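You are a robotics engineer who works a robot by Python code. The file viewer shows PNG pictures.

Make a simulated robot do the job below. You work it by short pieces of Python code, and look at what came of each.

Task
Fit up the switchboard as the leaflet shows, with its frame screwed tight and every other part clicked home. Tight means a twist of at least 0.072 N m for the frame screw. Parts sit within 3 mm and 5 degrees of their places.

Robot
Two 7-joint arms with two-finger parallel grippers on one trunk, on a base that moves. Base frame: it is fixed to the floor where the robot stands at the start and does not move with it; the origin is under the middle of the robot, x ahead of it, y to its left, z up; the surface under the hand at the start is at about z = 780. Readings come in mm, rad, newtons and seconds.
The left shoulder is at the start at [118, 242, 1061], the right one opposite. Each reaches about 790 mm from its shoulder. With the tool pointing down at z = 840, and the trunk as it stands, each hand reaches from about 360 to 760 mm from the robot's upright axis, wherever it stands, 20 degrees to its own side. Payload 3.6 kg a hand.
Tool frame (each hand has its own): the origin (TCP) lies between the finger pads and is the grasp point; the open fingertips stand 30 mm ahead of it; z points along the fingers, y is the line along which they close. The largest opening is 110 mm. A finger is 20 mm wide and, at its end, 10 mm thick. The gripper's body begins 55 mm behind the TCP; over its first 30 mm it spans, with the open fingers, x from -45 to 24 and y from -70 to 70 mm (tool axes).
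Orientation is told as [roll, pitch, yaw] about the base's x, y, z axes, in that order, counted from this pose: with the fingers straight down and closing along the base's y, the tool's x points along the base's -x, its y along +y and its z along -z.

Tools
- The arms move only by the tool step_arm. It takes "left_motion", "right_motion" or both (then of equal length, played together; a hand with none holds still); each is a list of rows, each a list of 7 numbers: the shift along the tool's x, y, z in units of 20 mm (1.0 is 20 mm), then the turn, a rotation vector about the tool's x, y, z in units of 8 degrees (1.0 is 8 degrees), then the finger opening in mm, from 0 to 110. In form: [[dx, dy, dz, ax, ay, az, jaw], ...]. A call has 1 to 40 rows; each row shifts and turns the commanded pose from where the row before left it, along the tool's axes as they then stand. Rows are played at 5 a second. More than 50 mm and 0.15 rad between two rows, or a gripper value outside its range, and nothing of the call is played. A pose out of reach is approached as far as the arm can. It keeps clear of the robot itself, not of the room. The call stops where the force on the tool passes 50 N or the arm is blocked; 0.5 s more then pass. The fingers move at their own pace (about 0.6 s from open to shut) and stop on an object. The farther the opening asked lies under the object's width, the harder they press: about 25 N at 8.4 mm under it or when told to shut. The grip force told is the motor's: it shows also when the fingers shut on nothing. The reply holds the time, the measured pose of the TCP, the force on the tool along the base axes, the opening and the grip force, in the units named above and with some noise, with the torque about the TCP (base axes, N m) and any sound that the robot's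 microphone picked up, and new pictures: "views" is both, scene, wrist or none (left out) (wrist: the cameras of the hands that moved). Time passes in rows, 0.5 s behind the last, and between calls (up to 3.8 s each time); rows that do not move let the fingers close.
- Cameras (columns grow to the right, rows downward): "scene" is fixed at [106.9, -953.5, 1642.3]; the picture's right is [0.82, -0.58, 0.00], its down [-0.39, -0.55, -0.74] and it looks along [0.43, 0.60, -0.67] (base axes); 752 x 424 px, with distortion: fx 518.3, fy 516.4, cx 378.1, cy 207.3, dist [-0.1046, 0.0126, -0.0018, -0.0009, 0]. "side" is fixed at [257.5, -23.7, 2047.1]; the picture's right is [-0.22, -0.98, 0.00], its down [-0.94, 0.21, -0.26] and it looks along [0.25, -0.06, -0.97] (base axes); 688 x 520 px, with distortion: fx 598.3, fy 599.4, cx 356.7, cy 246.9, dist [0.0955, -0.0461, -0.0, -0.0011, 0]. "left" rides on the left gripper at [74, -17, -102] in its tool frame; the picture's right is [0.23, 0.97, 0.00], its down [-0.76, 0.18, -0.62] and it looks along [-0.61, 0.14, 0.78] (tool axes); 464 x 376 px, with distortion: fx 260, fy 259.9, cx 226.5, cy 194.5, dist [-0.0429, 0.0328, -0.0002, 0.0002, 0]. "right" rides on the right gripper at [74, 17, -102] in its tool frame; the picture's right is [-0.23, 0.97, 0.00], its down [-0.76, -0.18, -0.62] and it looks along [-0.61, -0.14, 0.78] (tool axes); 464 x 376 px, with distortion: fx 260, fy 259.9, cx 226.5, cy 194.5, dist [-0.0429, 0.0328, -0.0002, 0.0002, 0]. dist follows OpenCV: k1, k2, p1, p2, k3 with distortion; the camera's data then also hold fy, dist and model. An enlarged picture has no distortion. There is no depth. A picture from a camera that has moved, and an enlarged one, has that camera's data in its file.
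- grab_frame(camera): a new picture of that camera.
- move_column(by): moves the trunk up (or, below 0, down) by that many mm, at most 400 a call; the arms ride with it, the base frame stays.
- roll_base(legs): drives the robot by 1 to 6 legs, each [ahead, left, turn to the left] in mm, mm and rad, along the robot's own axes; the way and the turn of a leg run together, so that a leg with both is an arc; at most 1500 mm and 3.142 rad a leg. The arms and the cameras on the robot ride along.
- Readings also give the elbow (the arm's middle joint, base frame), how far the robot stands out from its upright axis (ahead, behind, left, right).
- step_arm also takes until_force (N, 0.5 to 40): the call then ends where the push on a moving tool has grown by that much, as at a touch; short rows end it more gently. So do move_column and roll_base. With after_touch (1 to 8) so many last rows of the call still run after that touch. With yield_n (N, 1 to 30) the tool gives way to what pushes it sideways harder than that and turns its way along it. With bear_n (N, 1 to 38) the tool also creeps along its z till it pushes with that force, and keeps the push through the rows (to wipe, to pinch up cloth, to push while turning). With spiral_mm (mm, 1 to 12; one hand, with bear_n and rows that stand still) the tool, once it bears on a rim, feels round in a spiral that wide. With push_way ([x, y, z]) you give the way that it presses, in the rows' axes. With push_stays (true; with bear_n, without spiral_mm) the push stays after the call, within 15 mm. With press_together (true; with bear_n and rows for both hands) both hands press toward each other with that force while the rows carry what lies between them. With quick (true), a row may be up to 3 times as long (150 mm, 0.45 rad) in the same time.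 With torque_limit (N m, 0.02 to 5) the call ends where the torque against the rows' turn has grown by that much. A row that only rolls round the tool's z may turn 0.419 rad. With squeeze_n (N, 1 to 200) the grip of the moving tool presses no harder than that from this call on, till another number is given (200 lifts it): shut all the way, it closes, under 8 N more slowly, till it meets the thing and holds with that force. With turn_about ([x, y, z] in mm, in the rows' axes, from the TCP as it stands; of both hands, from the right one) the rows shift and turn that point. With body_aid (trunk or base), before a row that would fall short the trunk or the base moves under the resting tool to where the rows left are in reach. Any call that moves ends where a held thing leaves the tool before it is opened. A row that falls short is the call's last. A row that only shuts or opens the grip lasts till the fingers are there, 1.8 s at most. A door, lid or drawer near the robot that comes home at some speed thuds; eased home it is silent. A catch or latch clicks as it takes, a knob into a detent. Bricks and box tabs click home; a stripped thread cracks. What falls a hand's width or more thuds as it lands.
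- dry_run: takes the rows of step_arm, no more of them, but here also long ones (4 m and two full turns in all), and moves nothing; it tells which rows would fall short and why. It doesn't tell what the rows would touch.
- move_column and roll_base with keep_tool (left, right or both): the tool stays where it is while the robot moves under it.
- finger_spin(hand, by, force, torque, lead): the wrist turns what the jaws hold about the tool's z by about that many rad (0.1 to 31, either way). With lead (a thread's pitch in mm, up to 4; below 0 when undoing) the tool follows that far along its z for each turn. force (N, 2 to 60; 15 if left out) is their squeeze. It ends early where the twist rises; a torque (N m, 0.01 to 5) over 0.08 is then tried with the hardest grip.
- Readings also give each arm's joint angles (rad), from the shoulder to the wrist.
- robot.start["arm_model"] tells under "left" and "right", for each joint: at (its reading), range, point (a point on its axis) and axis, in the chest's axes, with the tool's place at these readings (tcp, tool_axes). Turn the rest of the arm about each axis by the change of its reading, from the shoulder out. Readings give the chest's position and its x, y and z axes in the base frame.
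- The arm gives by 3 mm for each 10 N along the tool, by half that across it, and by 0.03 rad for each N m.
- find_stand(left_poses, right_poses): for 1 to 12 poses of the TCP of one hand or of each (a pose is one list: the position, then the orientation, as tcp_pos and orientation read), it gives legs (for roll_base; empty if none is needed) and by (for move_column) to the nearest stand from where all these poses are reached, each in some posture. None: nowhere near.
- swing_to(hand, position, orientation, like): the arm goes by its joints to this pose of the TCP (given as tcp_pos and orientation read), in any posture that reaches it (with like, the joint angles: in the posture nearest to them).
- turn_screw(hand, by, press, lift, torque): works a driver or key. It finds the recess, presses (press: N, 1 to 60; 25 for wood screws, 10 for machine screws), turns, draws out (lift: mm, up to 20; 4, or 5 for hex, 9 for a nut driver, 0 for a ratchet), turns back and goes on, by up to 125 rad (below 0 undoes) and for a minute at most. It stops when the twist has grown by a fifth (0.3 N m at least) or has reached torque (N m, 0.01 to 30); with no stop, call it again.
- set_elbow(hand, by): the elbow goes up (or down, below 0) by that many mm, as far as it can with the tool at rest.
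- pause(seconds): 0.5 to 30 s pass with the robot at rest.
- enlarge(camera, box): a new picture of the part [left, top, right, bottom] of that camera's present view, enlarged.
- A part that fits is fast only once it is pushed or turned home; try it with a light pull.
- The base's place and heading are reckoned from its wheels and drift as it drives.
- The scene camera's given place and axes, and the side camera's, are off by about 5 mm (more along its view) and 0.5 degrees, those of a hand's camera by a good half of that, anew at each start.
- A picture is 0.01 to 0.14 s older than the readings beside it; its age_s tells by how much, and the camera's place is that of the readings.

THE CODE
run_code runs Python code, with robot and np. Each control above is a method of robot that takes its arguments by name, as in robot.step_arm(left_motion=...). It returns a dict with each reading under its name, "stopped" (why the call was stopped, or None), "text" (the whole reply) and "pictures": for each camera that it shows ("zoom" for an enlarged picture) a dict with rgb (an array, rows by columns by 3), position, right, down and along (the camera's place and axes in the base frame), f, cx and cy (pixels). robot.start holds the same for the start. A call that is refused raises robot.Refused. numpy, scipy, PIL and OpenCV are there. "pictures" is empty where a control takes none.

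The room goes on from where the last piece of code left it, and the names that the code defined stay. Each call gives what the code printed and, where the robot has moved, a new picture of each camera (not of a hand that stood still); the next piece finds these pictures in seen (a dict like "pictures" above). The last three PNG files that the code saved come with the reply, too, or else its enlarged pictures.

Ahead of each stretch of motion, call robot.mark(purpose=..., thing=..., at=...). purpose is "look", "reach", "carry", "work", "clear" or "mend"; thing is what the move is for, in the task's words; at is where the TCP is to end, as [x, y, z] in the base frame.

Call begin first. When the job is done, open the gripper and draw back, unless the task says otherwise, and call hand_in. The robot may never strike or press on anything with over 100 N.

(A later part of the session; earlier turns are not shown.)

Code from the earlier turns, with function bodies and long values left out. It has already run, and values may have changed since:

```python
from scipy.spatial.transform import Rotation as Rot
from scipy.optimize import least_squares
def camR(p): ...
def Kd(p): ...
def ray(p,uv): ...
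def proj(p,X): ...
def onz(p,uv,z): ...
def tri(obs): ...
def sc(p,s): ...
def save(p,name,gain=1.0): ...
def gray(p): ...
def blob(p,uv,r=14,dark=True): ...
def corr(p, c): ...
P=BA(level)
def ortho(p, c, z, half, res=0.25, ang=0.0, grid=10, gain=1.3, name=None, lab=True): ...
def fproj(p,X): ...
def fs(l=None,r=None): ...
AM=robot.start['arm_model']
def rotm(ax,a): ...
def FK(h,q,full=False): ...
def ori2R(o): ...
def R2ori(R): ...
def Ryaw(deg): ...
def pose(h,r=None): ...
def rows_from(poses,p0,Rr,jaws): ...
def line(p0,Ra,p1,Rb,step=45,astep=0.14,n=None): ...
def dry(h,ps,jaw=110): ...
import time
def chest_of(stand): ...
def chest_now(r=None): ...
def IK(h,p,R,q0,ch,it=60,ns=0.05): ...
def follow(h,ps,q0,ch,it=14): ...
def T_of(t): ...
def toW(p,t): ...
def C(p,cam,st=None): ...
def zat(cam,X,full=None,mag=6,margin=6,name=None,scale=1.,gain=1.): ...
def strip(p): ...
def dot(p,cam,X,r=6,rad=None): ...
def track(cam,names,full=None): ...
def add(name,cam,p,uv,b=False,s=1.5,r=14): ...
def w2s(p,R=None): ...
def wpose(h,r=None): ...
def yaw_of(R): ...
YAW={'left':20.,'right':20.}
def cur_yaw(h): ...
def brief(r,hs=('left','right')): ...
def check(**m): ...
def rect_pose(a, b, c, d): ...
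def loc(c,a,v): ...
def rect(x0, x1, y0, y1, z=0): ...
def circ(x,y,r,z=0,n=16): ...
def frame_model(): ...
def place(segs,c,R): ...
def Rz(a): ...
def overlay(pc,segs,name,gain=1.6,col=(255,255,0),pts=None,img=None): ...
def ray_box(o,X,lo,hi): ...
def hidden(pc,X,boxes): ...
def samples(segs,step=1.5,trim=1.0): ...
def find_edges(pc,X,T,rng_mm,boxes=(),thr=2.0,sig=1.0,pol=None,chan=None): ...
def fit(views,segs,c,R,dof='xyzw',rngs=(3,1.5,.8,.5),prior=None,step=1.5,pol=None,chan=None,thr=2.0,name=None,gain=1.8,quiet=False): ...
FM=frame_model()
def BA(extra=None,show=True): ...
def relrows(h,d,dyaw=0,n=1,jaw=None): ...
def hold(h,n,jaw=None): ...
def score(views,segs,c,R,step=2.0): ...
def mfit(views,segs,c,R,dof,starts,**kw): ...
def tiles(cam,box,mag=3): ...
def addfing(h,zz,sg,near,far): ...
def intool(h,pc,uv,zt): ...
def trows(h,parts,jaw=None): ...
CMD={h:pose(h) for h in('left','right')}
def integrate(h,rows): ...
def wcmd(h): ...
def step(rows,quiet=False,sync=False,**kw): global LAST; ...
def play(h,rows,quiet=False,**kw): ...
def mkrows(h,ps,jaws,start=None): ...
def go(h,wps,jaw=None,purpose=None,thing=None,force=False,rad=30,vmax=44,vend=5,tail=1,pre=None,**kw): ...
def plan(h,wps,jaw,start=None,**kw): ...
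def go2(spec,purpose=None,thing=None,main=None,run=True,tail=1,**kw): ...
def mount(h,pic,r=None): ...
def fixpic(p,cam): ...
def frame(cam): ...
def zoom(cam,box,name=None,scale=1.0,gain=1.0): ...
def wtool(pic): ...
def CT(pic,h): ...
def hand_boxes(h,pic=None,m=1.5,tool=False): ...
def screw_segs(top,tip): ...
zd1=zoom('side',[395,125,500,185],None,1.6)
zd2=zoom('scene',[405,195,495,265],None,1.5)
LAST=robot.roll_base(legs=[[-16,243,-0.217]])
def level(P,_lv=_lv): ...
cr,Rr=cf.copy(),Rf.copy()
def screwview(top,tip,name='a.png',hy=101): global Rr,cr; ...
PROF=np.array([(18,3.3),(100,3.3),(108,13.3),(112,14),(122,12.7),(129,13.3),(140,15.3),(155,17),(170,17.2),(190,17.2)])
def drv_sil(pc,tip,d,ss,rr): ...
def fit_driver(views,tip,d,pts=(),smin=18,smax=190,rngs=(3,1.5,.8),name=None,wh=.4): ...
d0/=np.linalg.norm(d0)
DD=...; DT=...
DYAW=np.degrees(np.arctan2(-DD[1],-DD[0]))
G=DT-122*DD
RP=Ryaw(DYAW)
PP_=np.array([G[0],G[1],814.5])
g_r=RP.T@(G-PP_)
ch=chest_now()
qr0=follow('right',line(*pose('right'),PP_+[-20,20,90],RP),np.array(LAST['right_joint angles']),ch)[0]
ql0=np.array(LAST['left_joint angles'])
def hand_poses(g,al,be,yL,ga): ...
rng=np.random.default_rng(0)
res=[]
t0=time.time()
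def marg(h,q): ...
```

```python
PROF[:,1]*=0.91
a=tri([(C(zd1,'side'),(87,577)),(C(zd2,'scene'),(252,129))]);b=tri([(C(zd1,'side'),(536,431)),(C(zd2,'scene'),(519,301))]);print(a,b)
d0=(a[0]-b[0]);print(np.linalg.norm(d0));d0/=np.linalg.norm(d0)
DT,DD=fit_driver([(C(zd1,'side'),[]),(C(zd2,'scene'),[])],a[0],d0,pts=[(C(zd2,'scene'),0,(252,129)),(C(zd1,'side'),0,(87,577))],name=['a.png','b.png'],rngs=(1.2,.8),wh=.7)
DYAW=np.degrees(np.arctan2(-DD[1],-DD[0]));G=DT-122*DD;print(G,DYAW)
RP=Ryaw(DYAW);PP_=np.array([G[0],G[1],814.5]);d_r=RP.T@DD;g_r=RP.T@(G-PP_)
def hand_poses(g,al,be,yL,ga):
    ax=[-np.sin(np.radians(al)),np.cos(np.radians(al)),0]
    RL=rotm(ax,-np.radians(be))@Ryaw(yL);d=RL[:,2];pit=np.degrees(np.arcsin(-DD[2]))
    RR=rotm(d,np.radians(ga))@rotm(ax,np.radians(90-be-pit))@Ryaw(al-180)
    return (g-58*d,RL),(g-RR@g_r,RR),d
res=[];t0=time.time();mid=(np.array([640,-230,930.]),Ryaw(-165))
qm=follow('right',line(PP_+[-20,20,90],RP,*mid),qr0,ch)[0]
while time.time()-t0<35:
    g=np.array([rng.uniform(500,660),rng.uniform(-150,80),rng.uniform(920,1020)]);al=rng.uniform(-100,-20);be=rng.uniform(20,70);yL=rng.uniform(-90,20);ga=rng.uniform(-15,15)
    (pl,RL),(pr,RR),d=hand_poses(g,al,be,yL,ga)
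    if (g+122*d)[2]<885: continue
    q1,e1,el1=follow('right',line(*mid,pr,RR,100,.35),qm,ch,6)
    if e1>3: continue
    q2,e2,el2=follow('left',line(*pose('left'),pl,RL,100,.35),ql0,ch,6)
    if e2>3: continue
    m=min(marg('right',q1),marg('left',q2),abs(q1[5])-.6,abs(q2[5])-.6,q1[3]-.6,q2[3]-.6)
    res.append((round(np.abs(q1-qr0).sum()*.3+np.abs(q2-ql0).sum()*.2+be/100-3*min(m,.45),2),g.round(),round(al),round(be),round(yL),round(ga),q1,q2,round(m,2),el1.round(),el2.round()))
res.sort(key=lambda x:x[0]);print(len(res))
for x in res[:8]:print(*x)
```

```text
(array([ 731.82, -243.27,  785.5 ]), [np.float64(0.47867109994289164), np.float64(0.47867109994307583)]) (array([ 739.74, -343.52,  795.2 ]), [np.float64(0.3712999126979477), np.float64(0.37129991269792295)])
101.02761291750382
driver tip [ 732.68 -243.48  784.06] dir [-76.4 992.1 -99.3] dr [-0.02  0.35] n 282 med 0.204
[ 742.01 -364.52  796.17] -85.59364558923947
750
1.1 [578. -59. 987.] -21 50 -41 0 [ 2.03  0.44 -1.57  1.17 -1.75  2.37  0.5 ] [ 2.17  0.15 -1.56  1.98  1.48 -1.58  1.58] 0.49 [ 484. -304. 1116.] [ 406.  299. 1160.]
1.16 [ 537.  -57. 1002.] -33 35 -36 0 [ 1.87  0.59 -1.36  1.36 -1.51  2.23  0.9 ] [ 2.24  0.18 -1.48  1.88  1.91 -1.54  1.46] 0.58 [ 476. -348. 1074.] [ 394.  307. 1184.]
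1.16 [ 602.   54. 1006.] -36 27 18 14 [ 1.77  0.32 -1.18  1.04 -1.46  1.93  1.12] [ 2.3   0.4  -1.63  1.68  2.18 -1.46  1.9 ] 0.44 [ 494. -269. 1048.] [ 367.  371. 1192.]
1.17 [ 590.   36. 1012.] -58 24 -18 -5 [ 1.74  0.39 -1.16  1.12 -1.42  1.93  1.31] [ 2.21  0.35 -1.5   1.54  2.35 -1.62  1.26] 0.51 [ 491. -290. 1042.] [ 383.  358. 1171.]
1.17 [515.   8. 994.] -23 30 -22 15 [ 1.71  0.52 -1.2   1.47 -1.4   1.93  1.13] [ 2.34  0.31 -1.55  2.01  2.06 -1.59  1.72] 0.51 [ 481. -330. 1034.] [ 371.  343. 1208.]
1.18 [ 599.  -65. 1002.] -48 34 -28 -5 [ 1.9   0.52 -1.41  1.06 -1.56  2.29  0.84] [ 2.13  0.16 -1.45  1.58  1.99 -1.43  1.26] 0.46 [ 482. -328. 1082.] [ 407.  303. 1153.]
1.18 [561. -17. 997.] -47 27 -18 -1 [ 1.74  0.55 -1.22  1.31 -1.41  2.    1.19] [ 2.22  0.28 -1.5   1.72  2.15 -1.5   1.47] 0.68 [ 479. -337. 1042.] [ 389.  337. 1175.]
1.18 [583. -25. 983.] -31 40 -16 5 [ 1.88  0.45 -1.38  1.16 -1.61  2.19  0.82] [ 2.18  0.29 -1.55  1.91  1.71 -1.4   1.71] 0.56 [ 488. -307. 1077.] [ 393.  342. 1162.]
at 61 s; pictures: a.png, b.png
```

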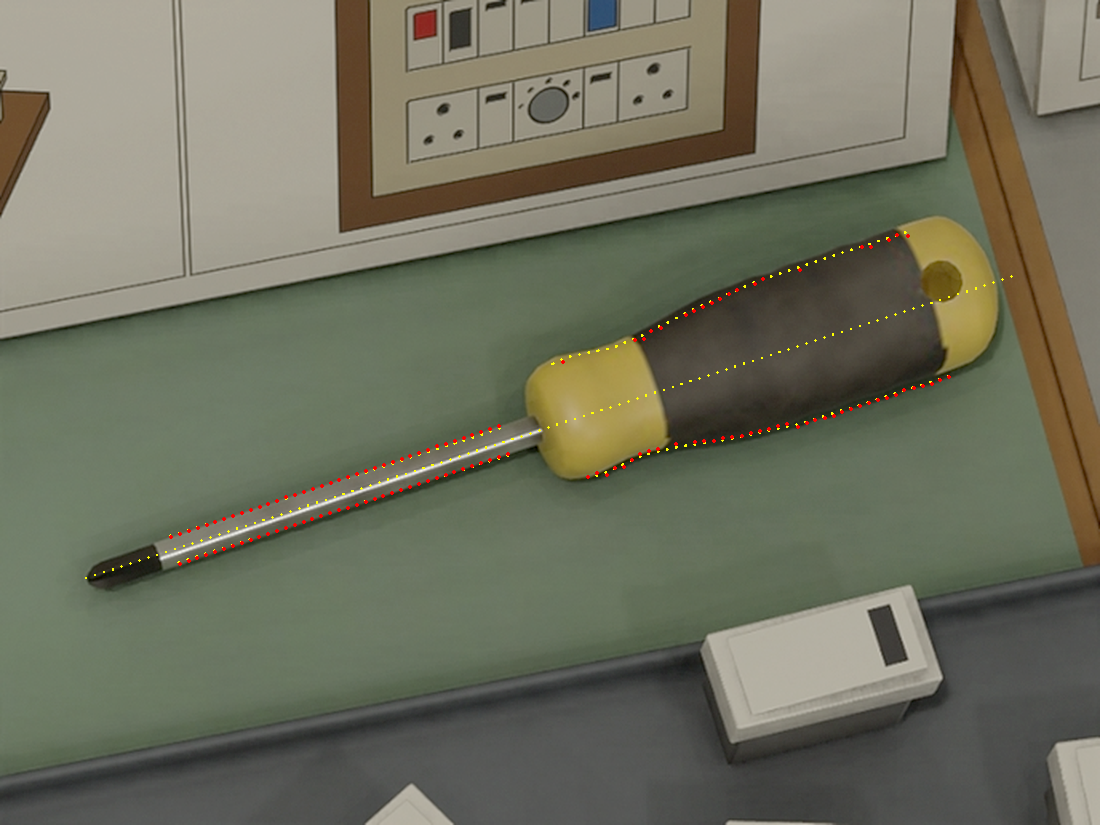

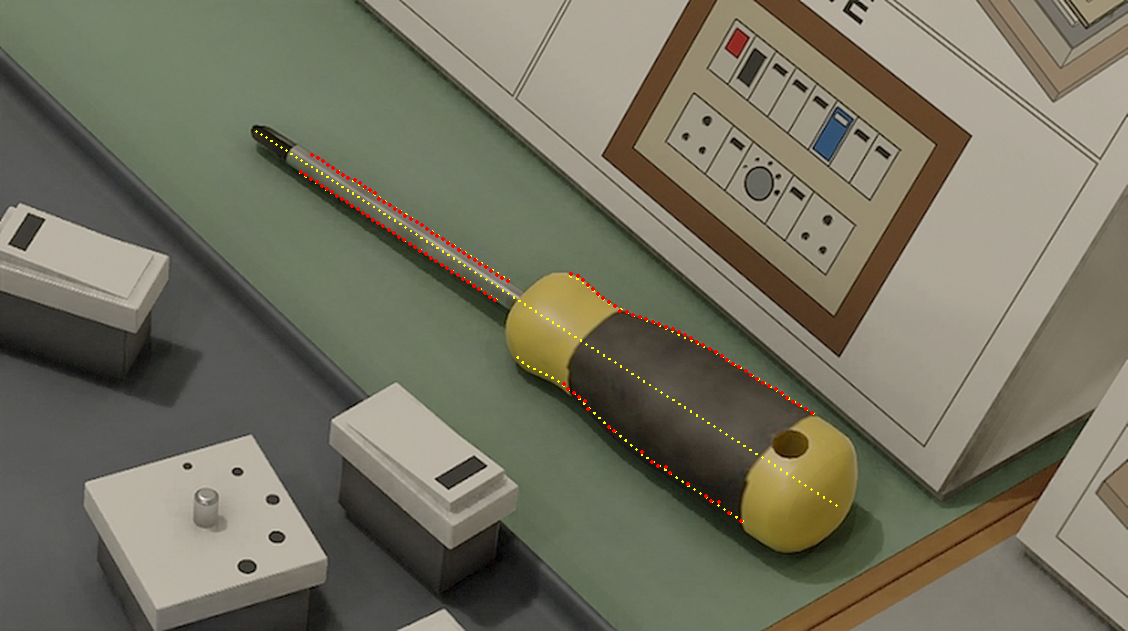

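```python
p,R=wcmd('right');G=DT-120*DD+[-.3,0,0]
robot.mark(purpose='clear',thing='frame screw',at=[float(v) for v in w2s(p+[0,0,20])])
r=play('right',hold('right',1,24),quiet=True)
go('right',[(p+[0,0,25],None),(p+[30,-60,55],None),([G[0]-12,G[1]+10,915],DYAW),([G[0],G[1],852],DYAW)],[24,44,44,44],'reach','screwdriver',rad=45,vend=4,tail=2)
zz=zoom('right',[120,0,340,230],None,2.4);t,R=wtool(zz)
t_,d_=fit_driver([(C(zz,'right'),hand_boxes('right',zz))],DT,DD,name=['a.png'],rngs=(2,1.2,.8),wh=.7)
print('grip point in tool',R.T@(t_-120*d_-t),R.T@(G-t))
zc=zoom('scene',[220,115,355,220],'b.png',1.8,1.6)
```

```text
rows 20
right lag [-1.51 -0.34  1.3 ] [0.   0.   0.08]
right W [ 740.04 -362.87  853.3 ] ori [  0.     0.   -85.51] F [-0.4, 0.7, 0.0] [0.01, -0.33, -0.07] T [0.02, 0.01, -0.03] w 43.9 g 0.1 q [ 1.87  0.76 -1.72  0.85 -2.03  1.79 -1.98]
t 66.0 stopped None ["right joints allow a turn about the tool's z of: [5.236, -1.047]"] chest [129.2, -3.6, 1068.5]
driver tip [ 730.54 -251.14  739.01] dir [ -96.8  903.1 -418.3] dr [ 0.17 -0.46] n 104 med 0.204
grip point in tool [ 3.6   2.27 64.25] [ 0.64  1.44 57.47]
at 66 s; pictures: scene, right, side, a.png, b.png
```

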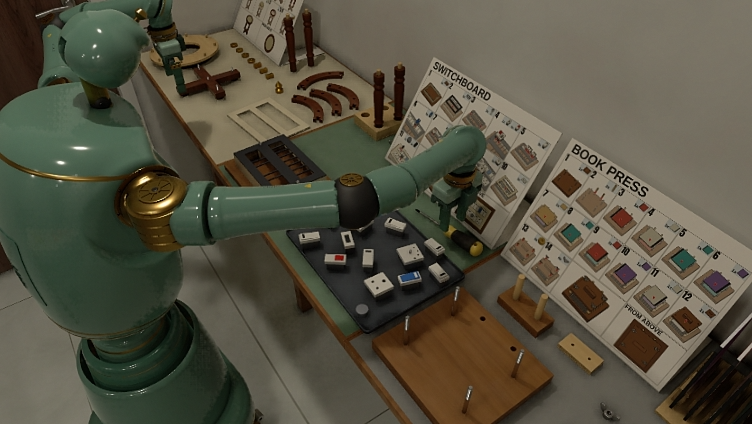

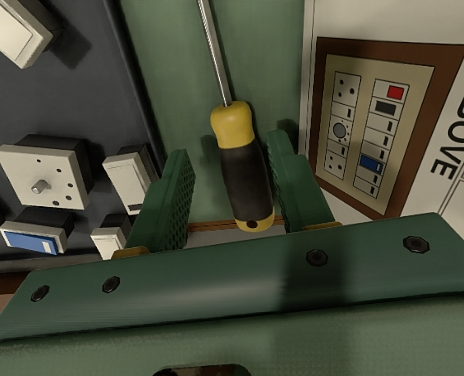

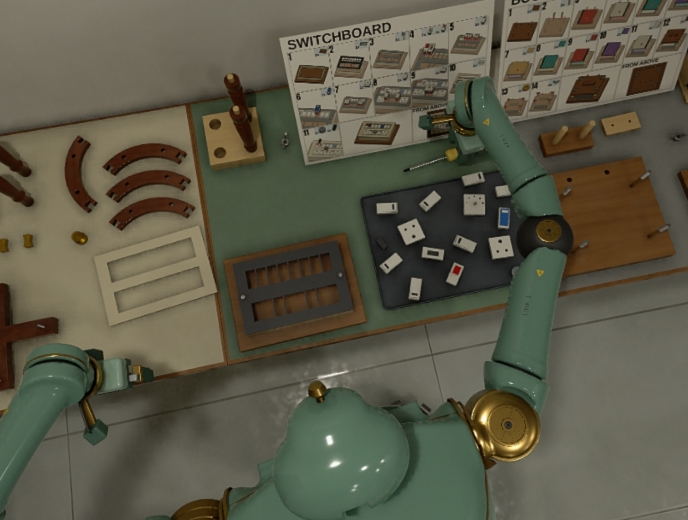

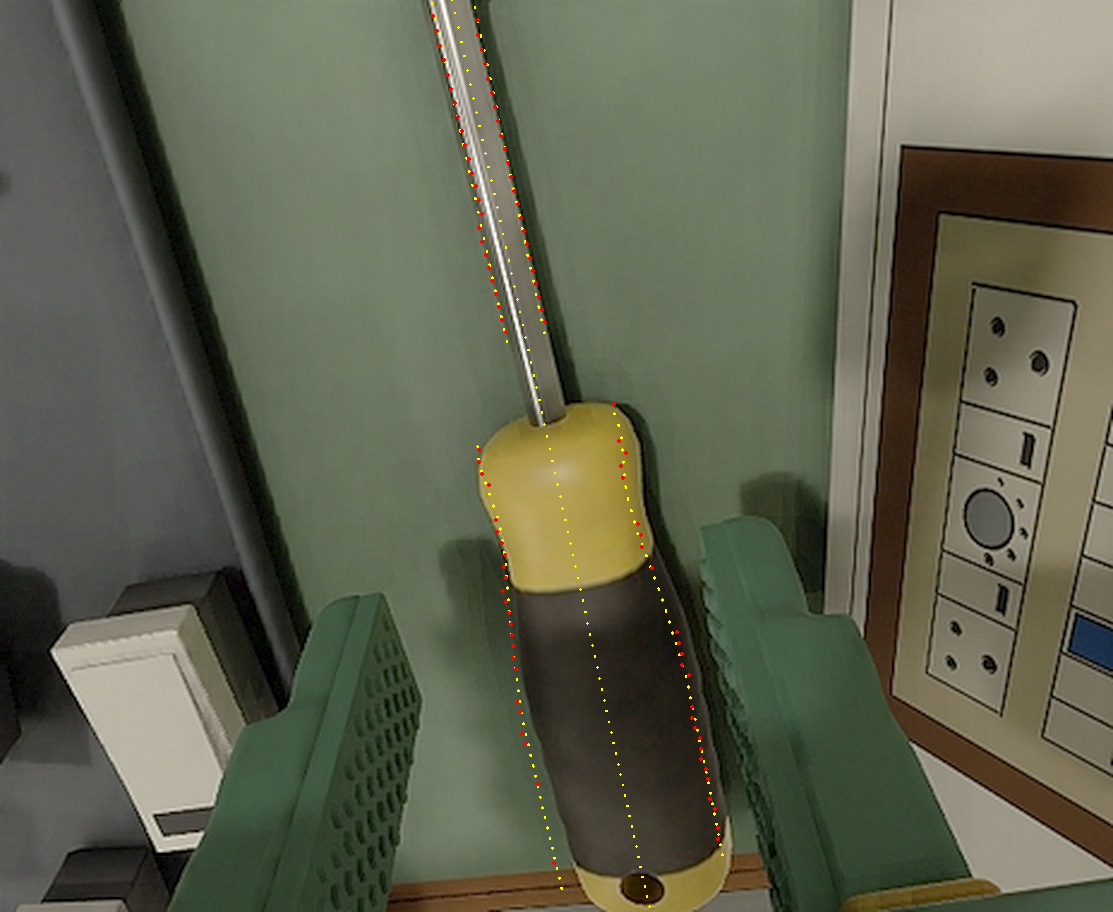

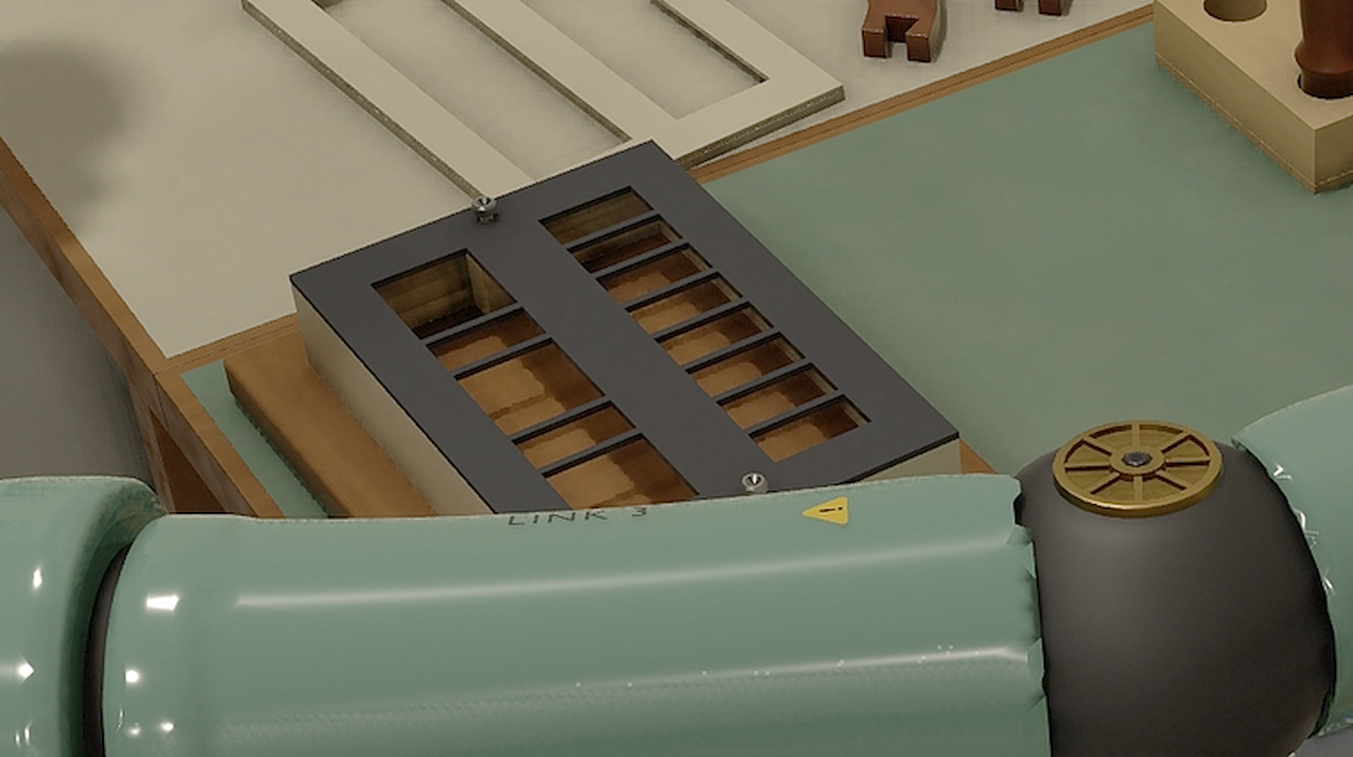

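```python
pc=C(zz,'right')
q=[R.T@(onz(pc,[uv],z_)[0]-t) for uv,z_ in [((452,0),789),((546,418),794.5),((583,562),796.8),((650,868),802.5)]];print(np.array(q))
q=np.array(q);k=np.polyfit(q[:,0],q[:,1],1);print(k)
dy=k[1];dth=np.degrees(np.arctan(k[0]))
r=play('right',trows('right',[(.3,dy*.5,6,0,0,dth*.5),(.3,dy*.5,10,0,0,dth*.5),(0,0,10),(0,0,7),(0,0,4.5)])+hold('right',1),until_force=5)
zz=zoom('right',[120,0,340,230],'a.png',2.4,1.5)
```

```text
[[ 72.7    2.74  64.4 ]
 [ 19.06   3.25  58.94]
 [ -5.43   4.23  56.65]
 [-73.52   4.58  51.  ]]
[-0.01  3.74]
right lag [0.61 0.35 1.4 ] [ 0.06  0.01 -0.22]
right W [ 745.84 -361.28  815.9 ] ori [ -0.     0.06 -85.05] F [-0.5, 0.1, 0.0]  T [-0.03, 0.0, 0.02] w 43.9 g 0.1 q [ 1.79  0.72 -1.7   0.77 -2.01  1.71 -1.99]
t 68.0 stopped None ["right joints allow a turn about the tool's z of: [5.236, -1.047]"] chest [129.3, -3.7, 1068.5]
at 68 s; pictures: scene, right, side, a.png
```

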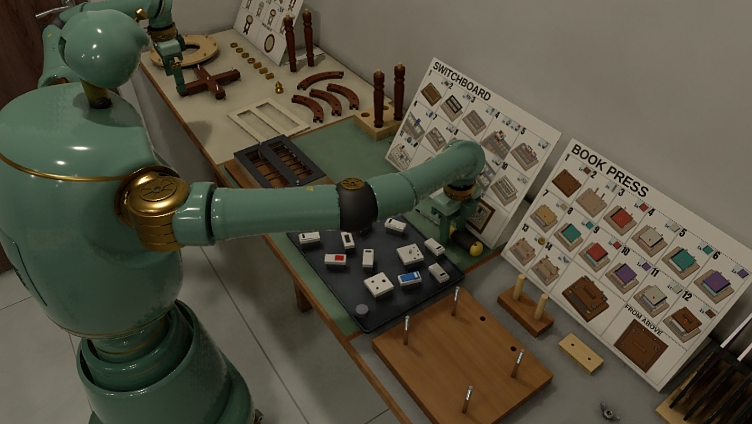

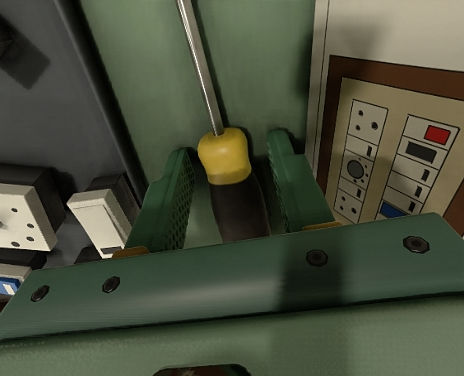

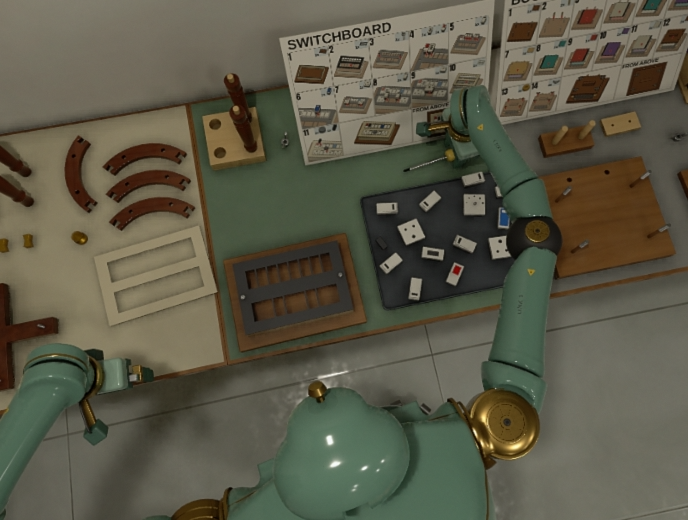

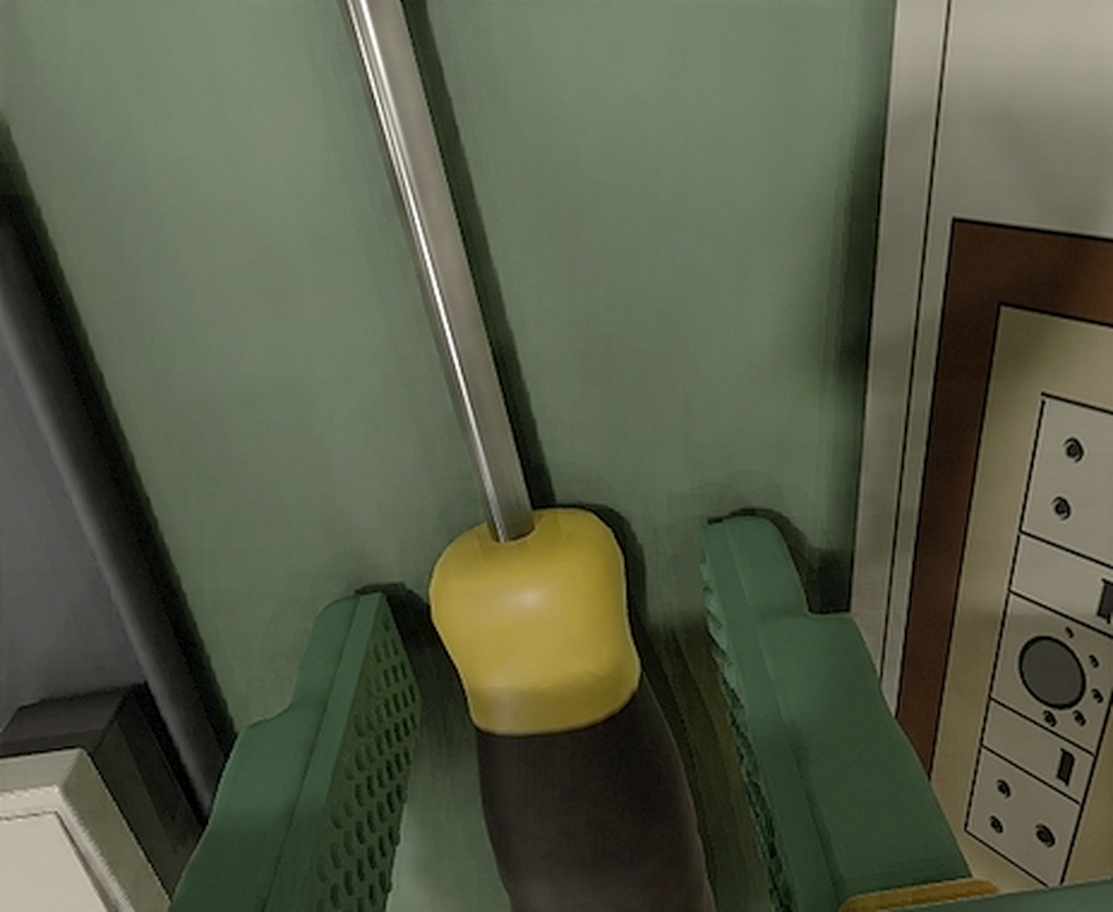

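```python
r=play('right',hold('right',2,0))
DRV_PLACE=wcmd('right')
zd1=zoom('side',[395,125,500,185],'a.png',1.6,1.4);zd2=zoom('scene',[405,195,495,265],'b.png',1.5,1.4)
zz=zoom('right',[120,0,340,230],'c.png',2.4,1.5)
```

```text
right lag [0.61 0.75 1.5 ] [ 0.05  0.12 -0.22]
right W [ 745.84 -360.88  816.  ] ori [ -0.11   0.06 -85.05] F [0.2, -0.4, 0.8] [-0.32, -0.64, 0.57] T [-0.02, 0.03, 0.02] w 26.6 g 24.8 q [ 1.79  0.72 -1.7   0.77 -2.01  1.72 -1.99]
t 68.8 stopped None ["right joints allow a turn about the tool's z of: [5.236, -1.047]"] chest [129.2, -3.7, 1068.5]
at 69 s; pictures: scene, right, side, a.png, b.png, c.png
```

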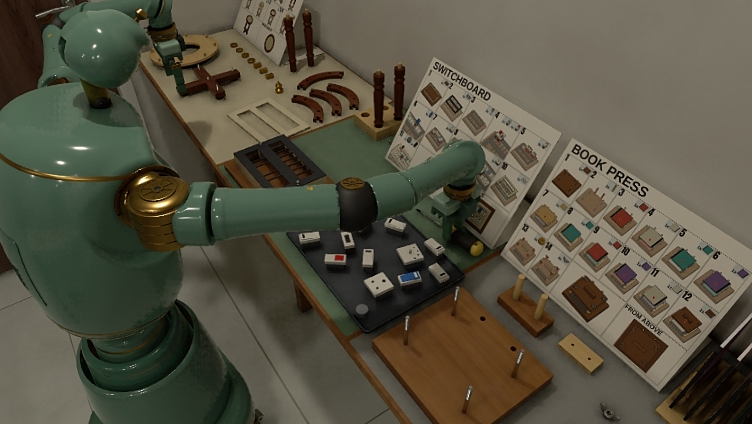

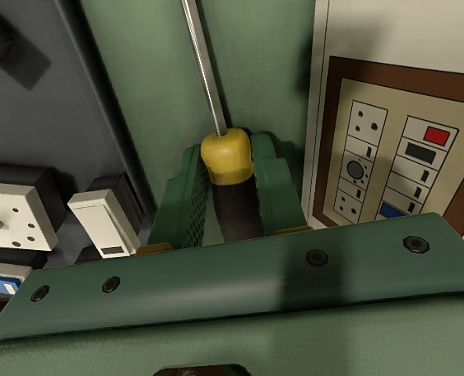

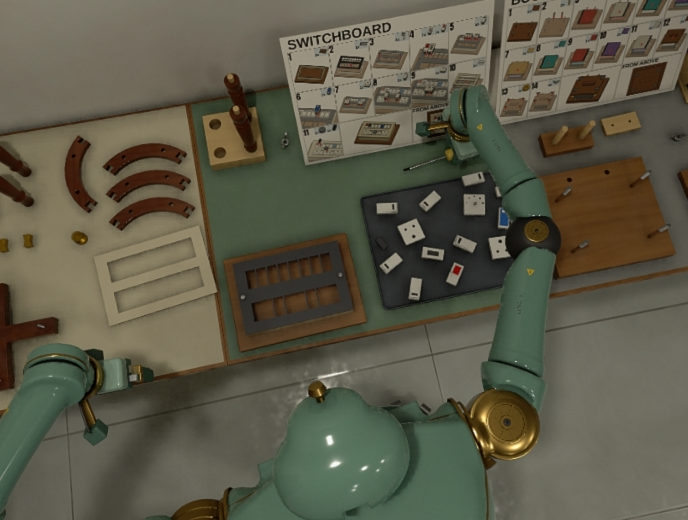

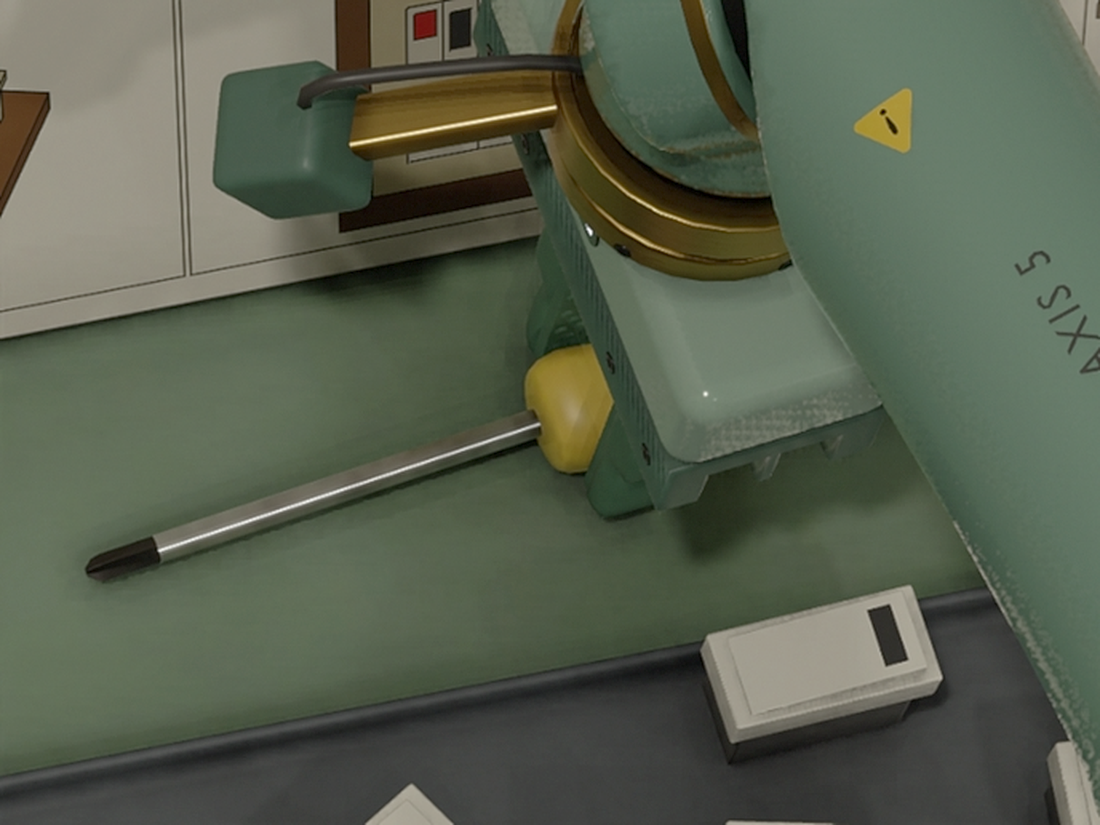

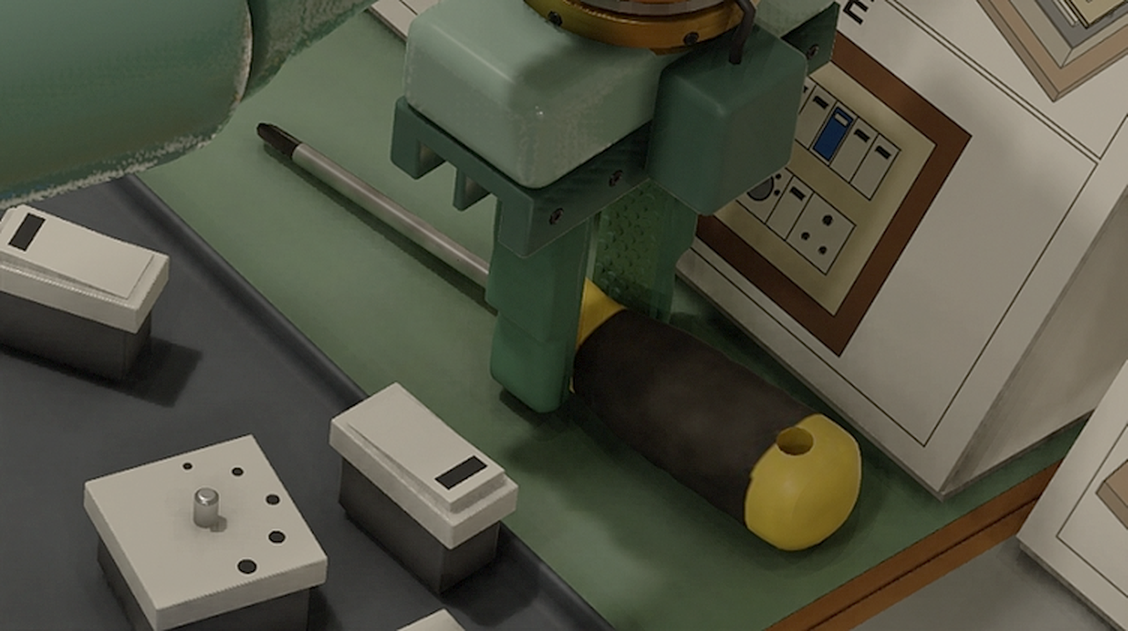

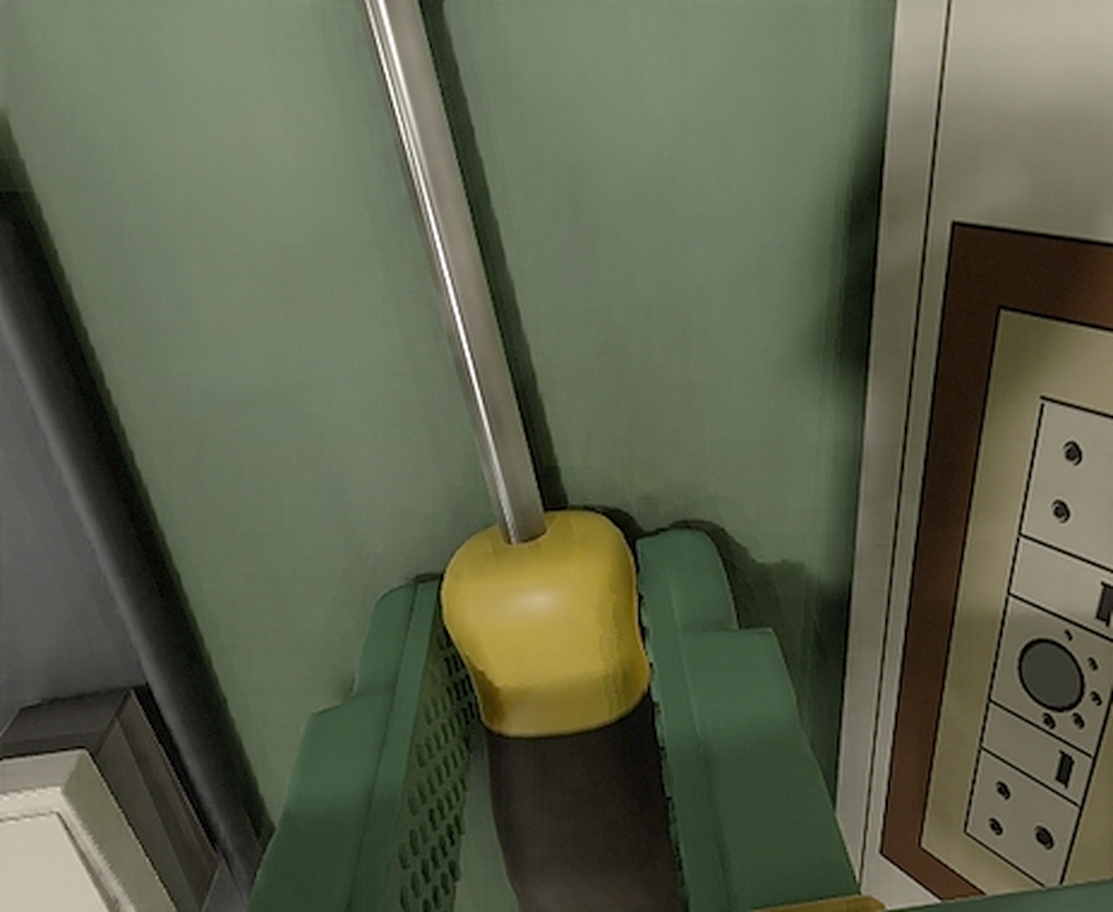

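```python
pit=np.radians(5.7);d_r=np.array([np.cos(pit),0,np.sin(pit)]);g_r=np.array([0,0,19.6])  # s=119 at g_r
def hand_poses(g,al,be,yL,back=57):
    ax=[-np.sin(np.radians(al)),np.cos(np.radians(al)),0]
    RL=rotm(ax,-np.radians(be))@Ryaw(yL);d=RL[:,2]
    RR=rotm(ax,np.radians(90-be)-pit)@Ryaw(al-180)
    return (g-back*d,RL),(g-RR@g_r,RR),d
GH=np.array([575,-25,990.])
(pl,RL),(pr,RR),dH=hand_poses(GH,-35,35,-35);print(pl,pr,dH,RR@d_r)
p,R=wcmd('right')
Rmid=rotm([np.sin(np.radians(-25)),np.cos(np.radians(25)),0],np.radians(12))@Ryaw(-155)
specR=([(p+[-3,0,60],R),([650,-230,950],Rmid),(pr,RR)],0,dict(rad=60))
specL=([(pl-85*dH,RL)],56,dict(wait=8))
ok=go2({'right':specR,'left':specL},'carry','screwdriver',tail=2)
YAW['right']=-215;YAW['left']=-35
zl=zoom('left',[130,40,330,250],'a.png',2.4,1.6)
```

```text
[ 548.22   -6.25 1036.69] [ 587.17  -33.52 1002.78] [ 0.47 -0.33 -0.82] [ 0.47 -0.33 -0.82]
rows 24 True
right lag [-0.84 -1.02  1.42] [-0.18 -0.19 -0.08]
left lag [-0.47  1.95  1.18] [-0.3   0.06  0.11]
right W [ 586.33  -34.55 1004.2 ] ori [  0.06 -49.05 144.87] F [0.2, -0.6, -1.3] [0.15, 0.28, -0.63] T [0.0, -0.02, 0.02] w 26.6 g 25.4 q [ 1.74  0.39 -1.08  1.13 -1.92  2.47  0.78]
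left W [ 507.81   23.67 1107.5 ] ori [ -0.34 -35.12 -34.69] F [0.0, -0.2, -0.2] [0.17, -0.61, 0.11] T [-0.02, 0.01, 0.02] w 56.2 g 0.0 q [ 2.32  0.39 -1.4   1.92  2.11 -1.58  1.36]
t 73.7 stopped None ["left joints allow a turn about the tool's z of: [5.061, -2.094]", "right joints allow a turn about the tool's z of: [2.443, -3.665]"] chest [130.7, -4.9, 1067.6]
at 74 s; pictures: scene, right, left, side, a.png
```

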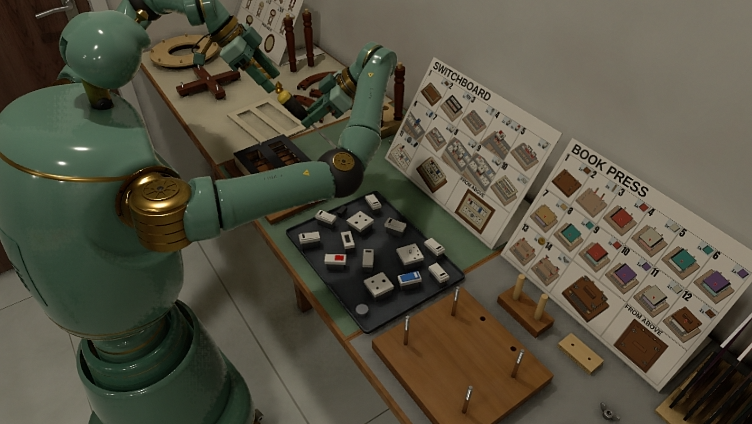

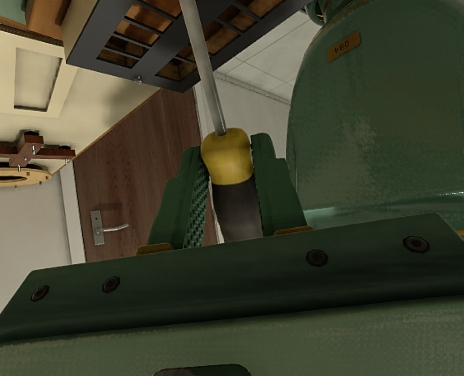

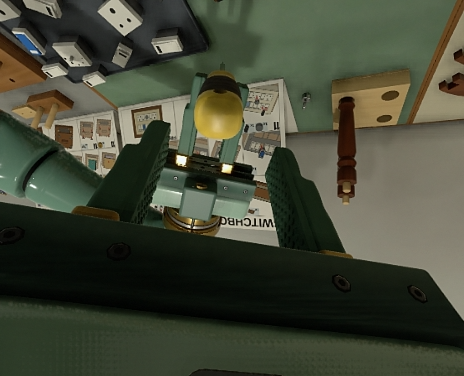

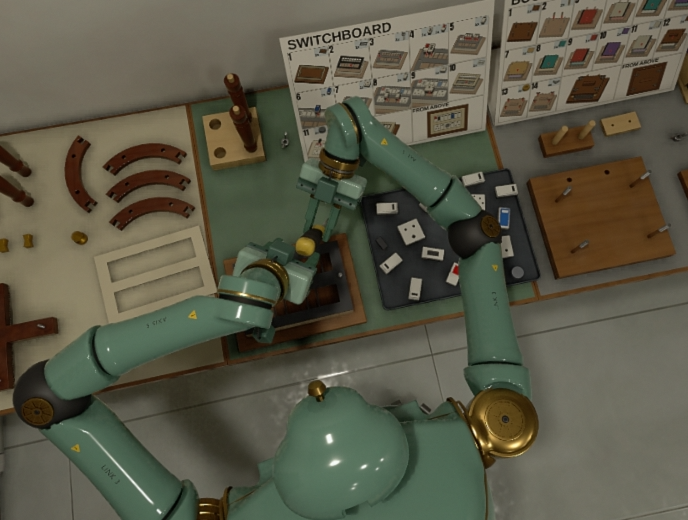

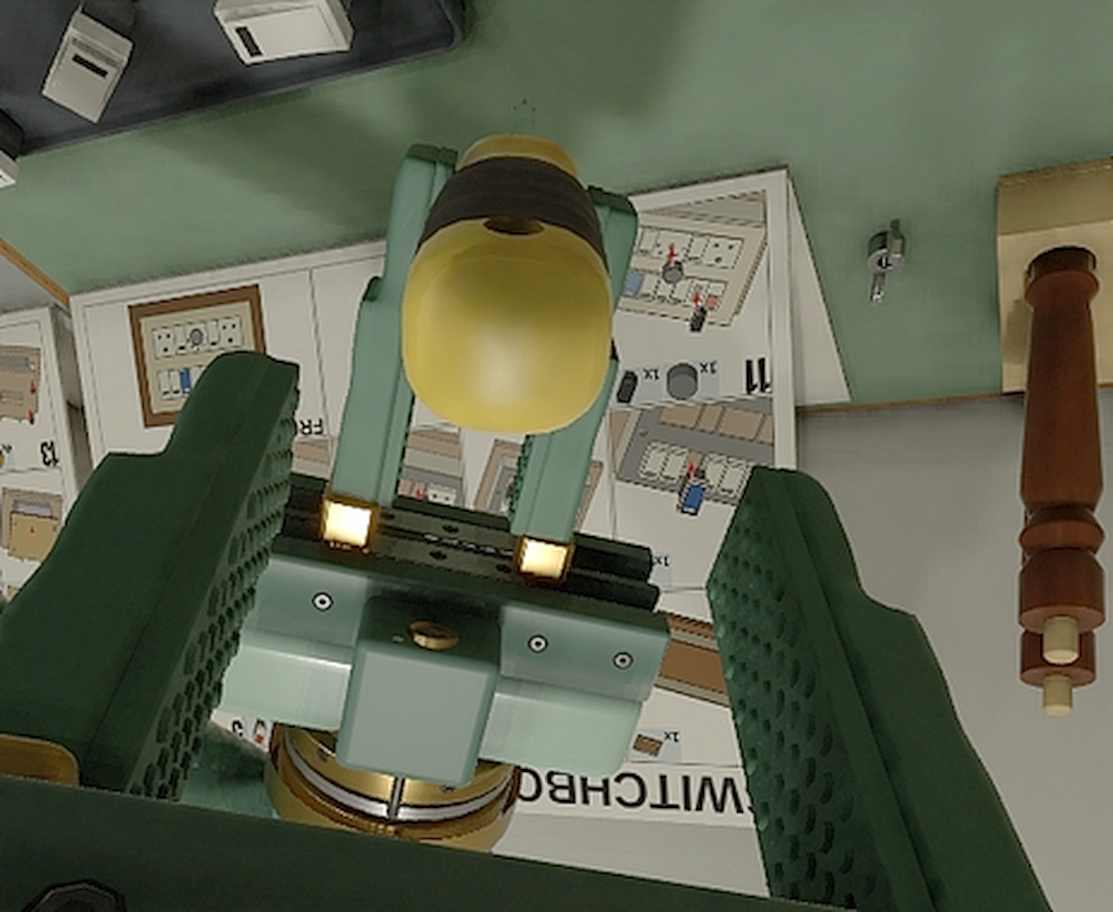

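```python
def drv_segs(tip,d):
    u=np.cross(d,[0,1,0.1]);u/=np.linalg.norm(u);B=np.c_[u,np.cross(d,u),d]
    s=[]
    for k,r_ in [(16,3),(60,3),(109,12.9),(127,12.3),(155,15.6),(186,15.7)]: s+=circ(0,0,r_,-k,n=24)
    return place(s+[(np.zeros(3),np.array([0,0,-203.]))],tip,B)
zr=zoom('right',[120,0,340,230],None,2.4);t,R=wtool(zr);tipW=t+R@(g_r+119*d_r);dW=R@d_r
zl=zoom('left',[175,55,265,150],None,2.4);tl,Rl_=wtool(zl)
print('in left tool: tip',Rl_.T@(tipW-tl),'end',Rl_.T@(tipW-203*dW-tl))
overlay(C(zl,'left'),drv_segs(tipW,dW),'a.png',col=(255,0,0))
zc=zat('scene',[tipW,tipW-290*dW],scale=1.6);o=overlay(C(zc,'scene'),drv_segs(tipW,dW),None,col=(255,0,0));overlay(C(zc,'scene'),[(tl,tl+Rl_[:,2]*260)],'b.png',img=o,col=(0,255,255))
zs=zat('side',[tipW,tipW-290*dW],scale=1.5);o=overlay(C(zs,'side'),drv_segs(tipW,dW),None,col=(255,0,0));overlay(C(zs,'side'),[(tl,tl+Rl_[:,2]*260)],'c.png',img=o,col=(0,255,255))
```

```text
in left tool: tip [ -1.53  -2.49 259.19] end [-1.62 -2.81 56.19]
at 74 s; pictures: a.png, b.png, c.png
```

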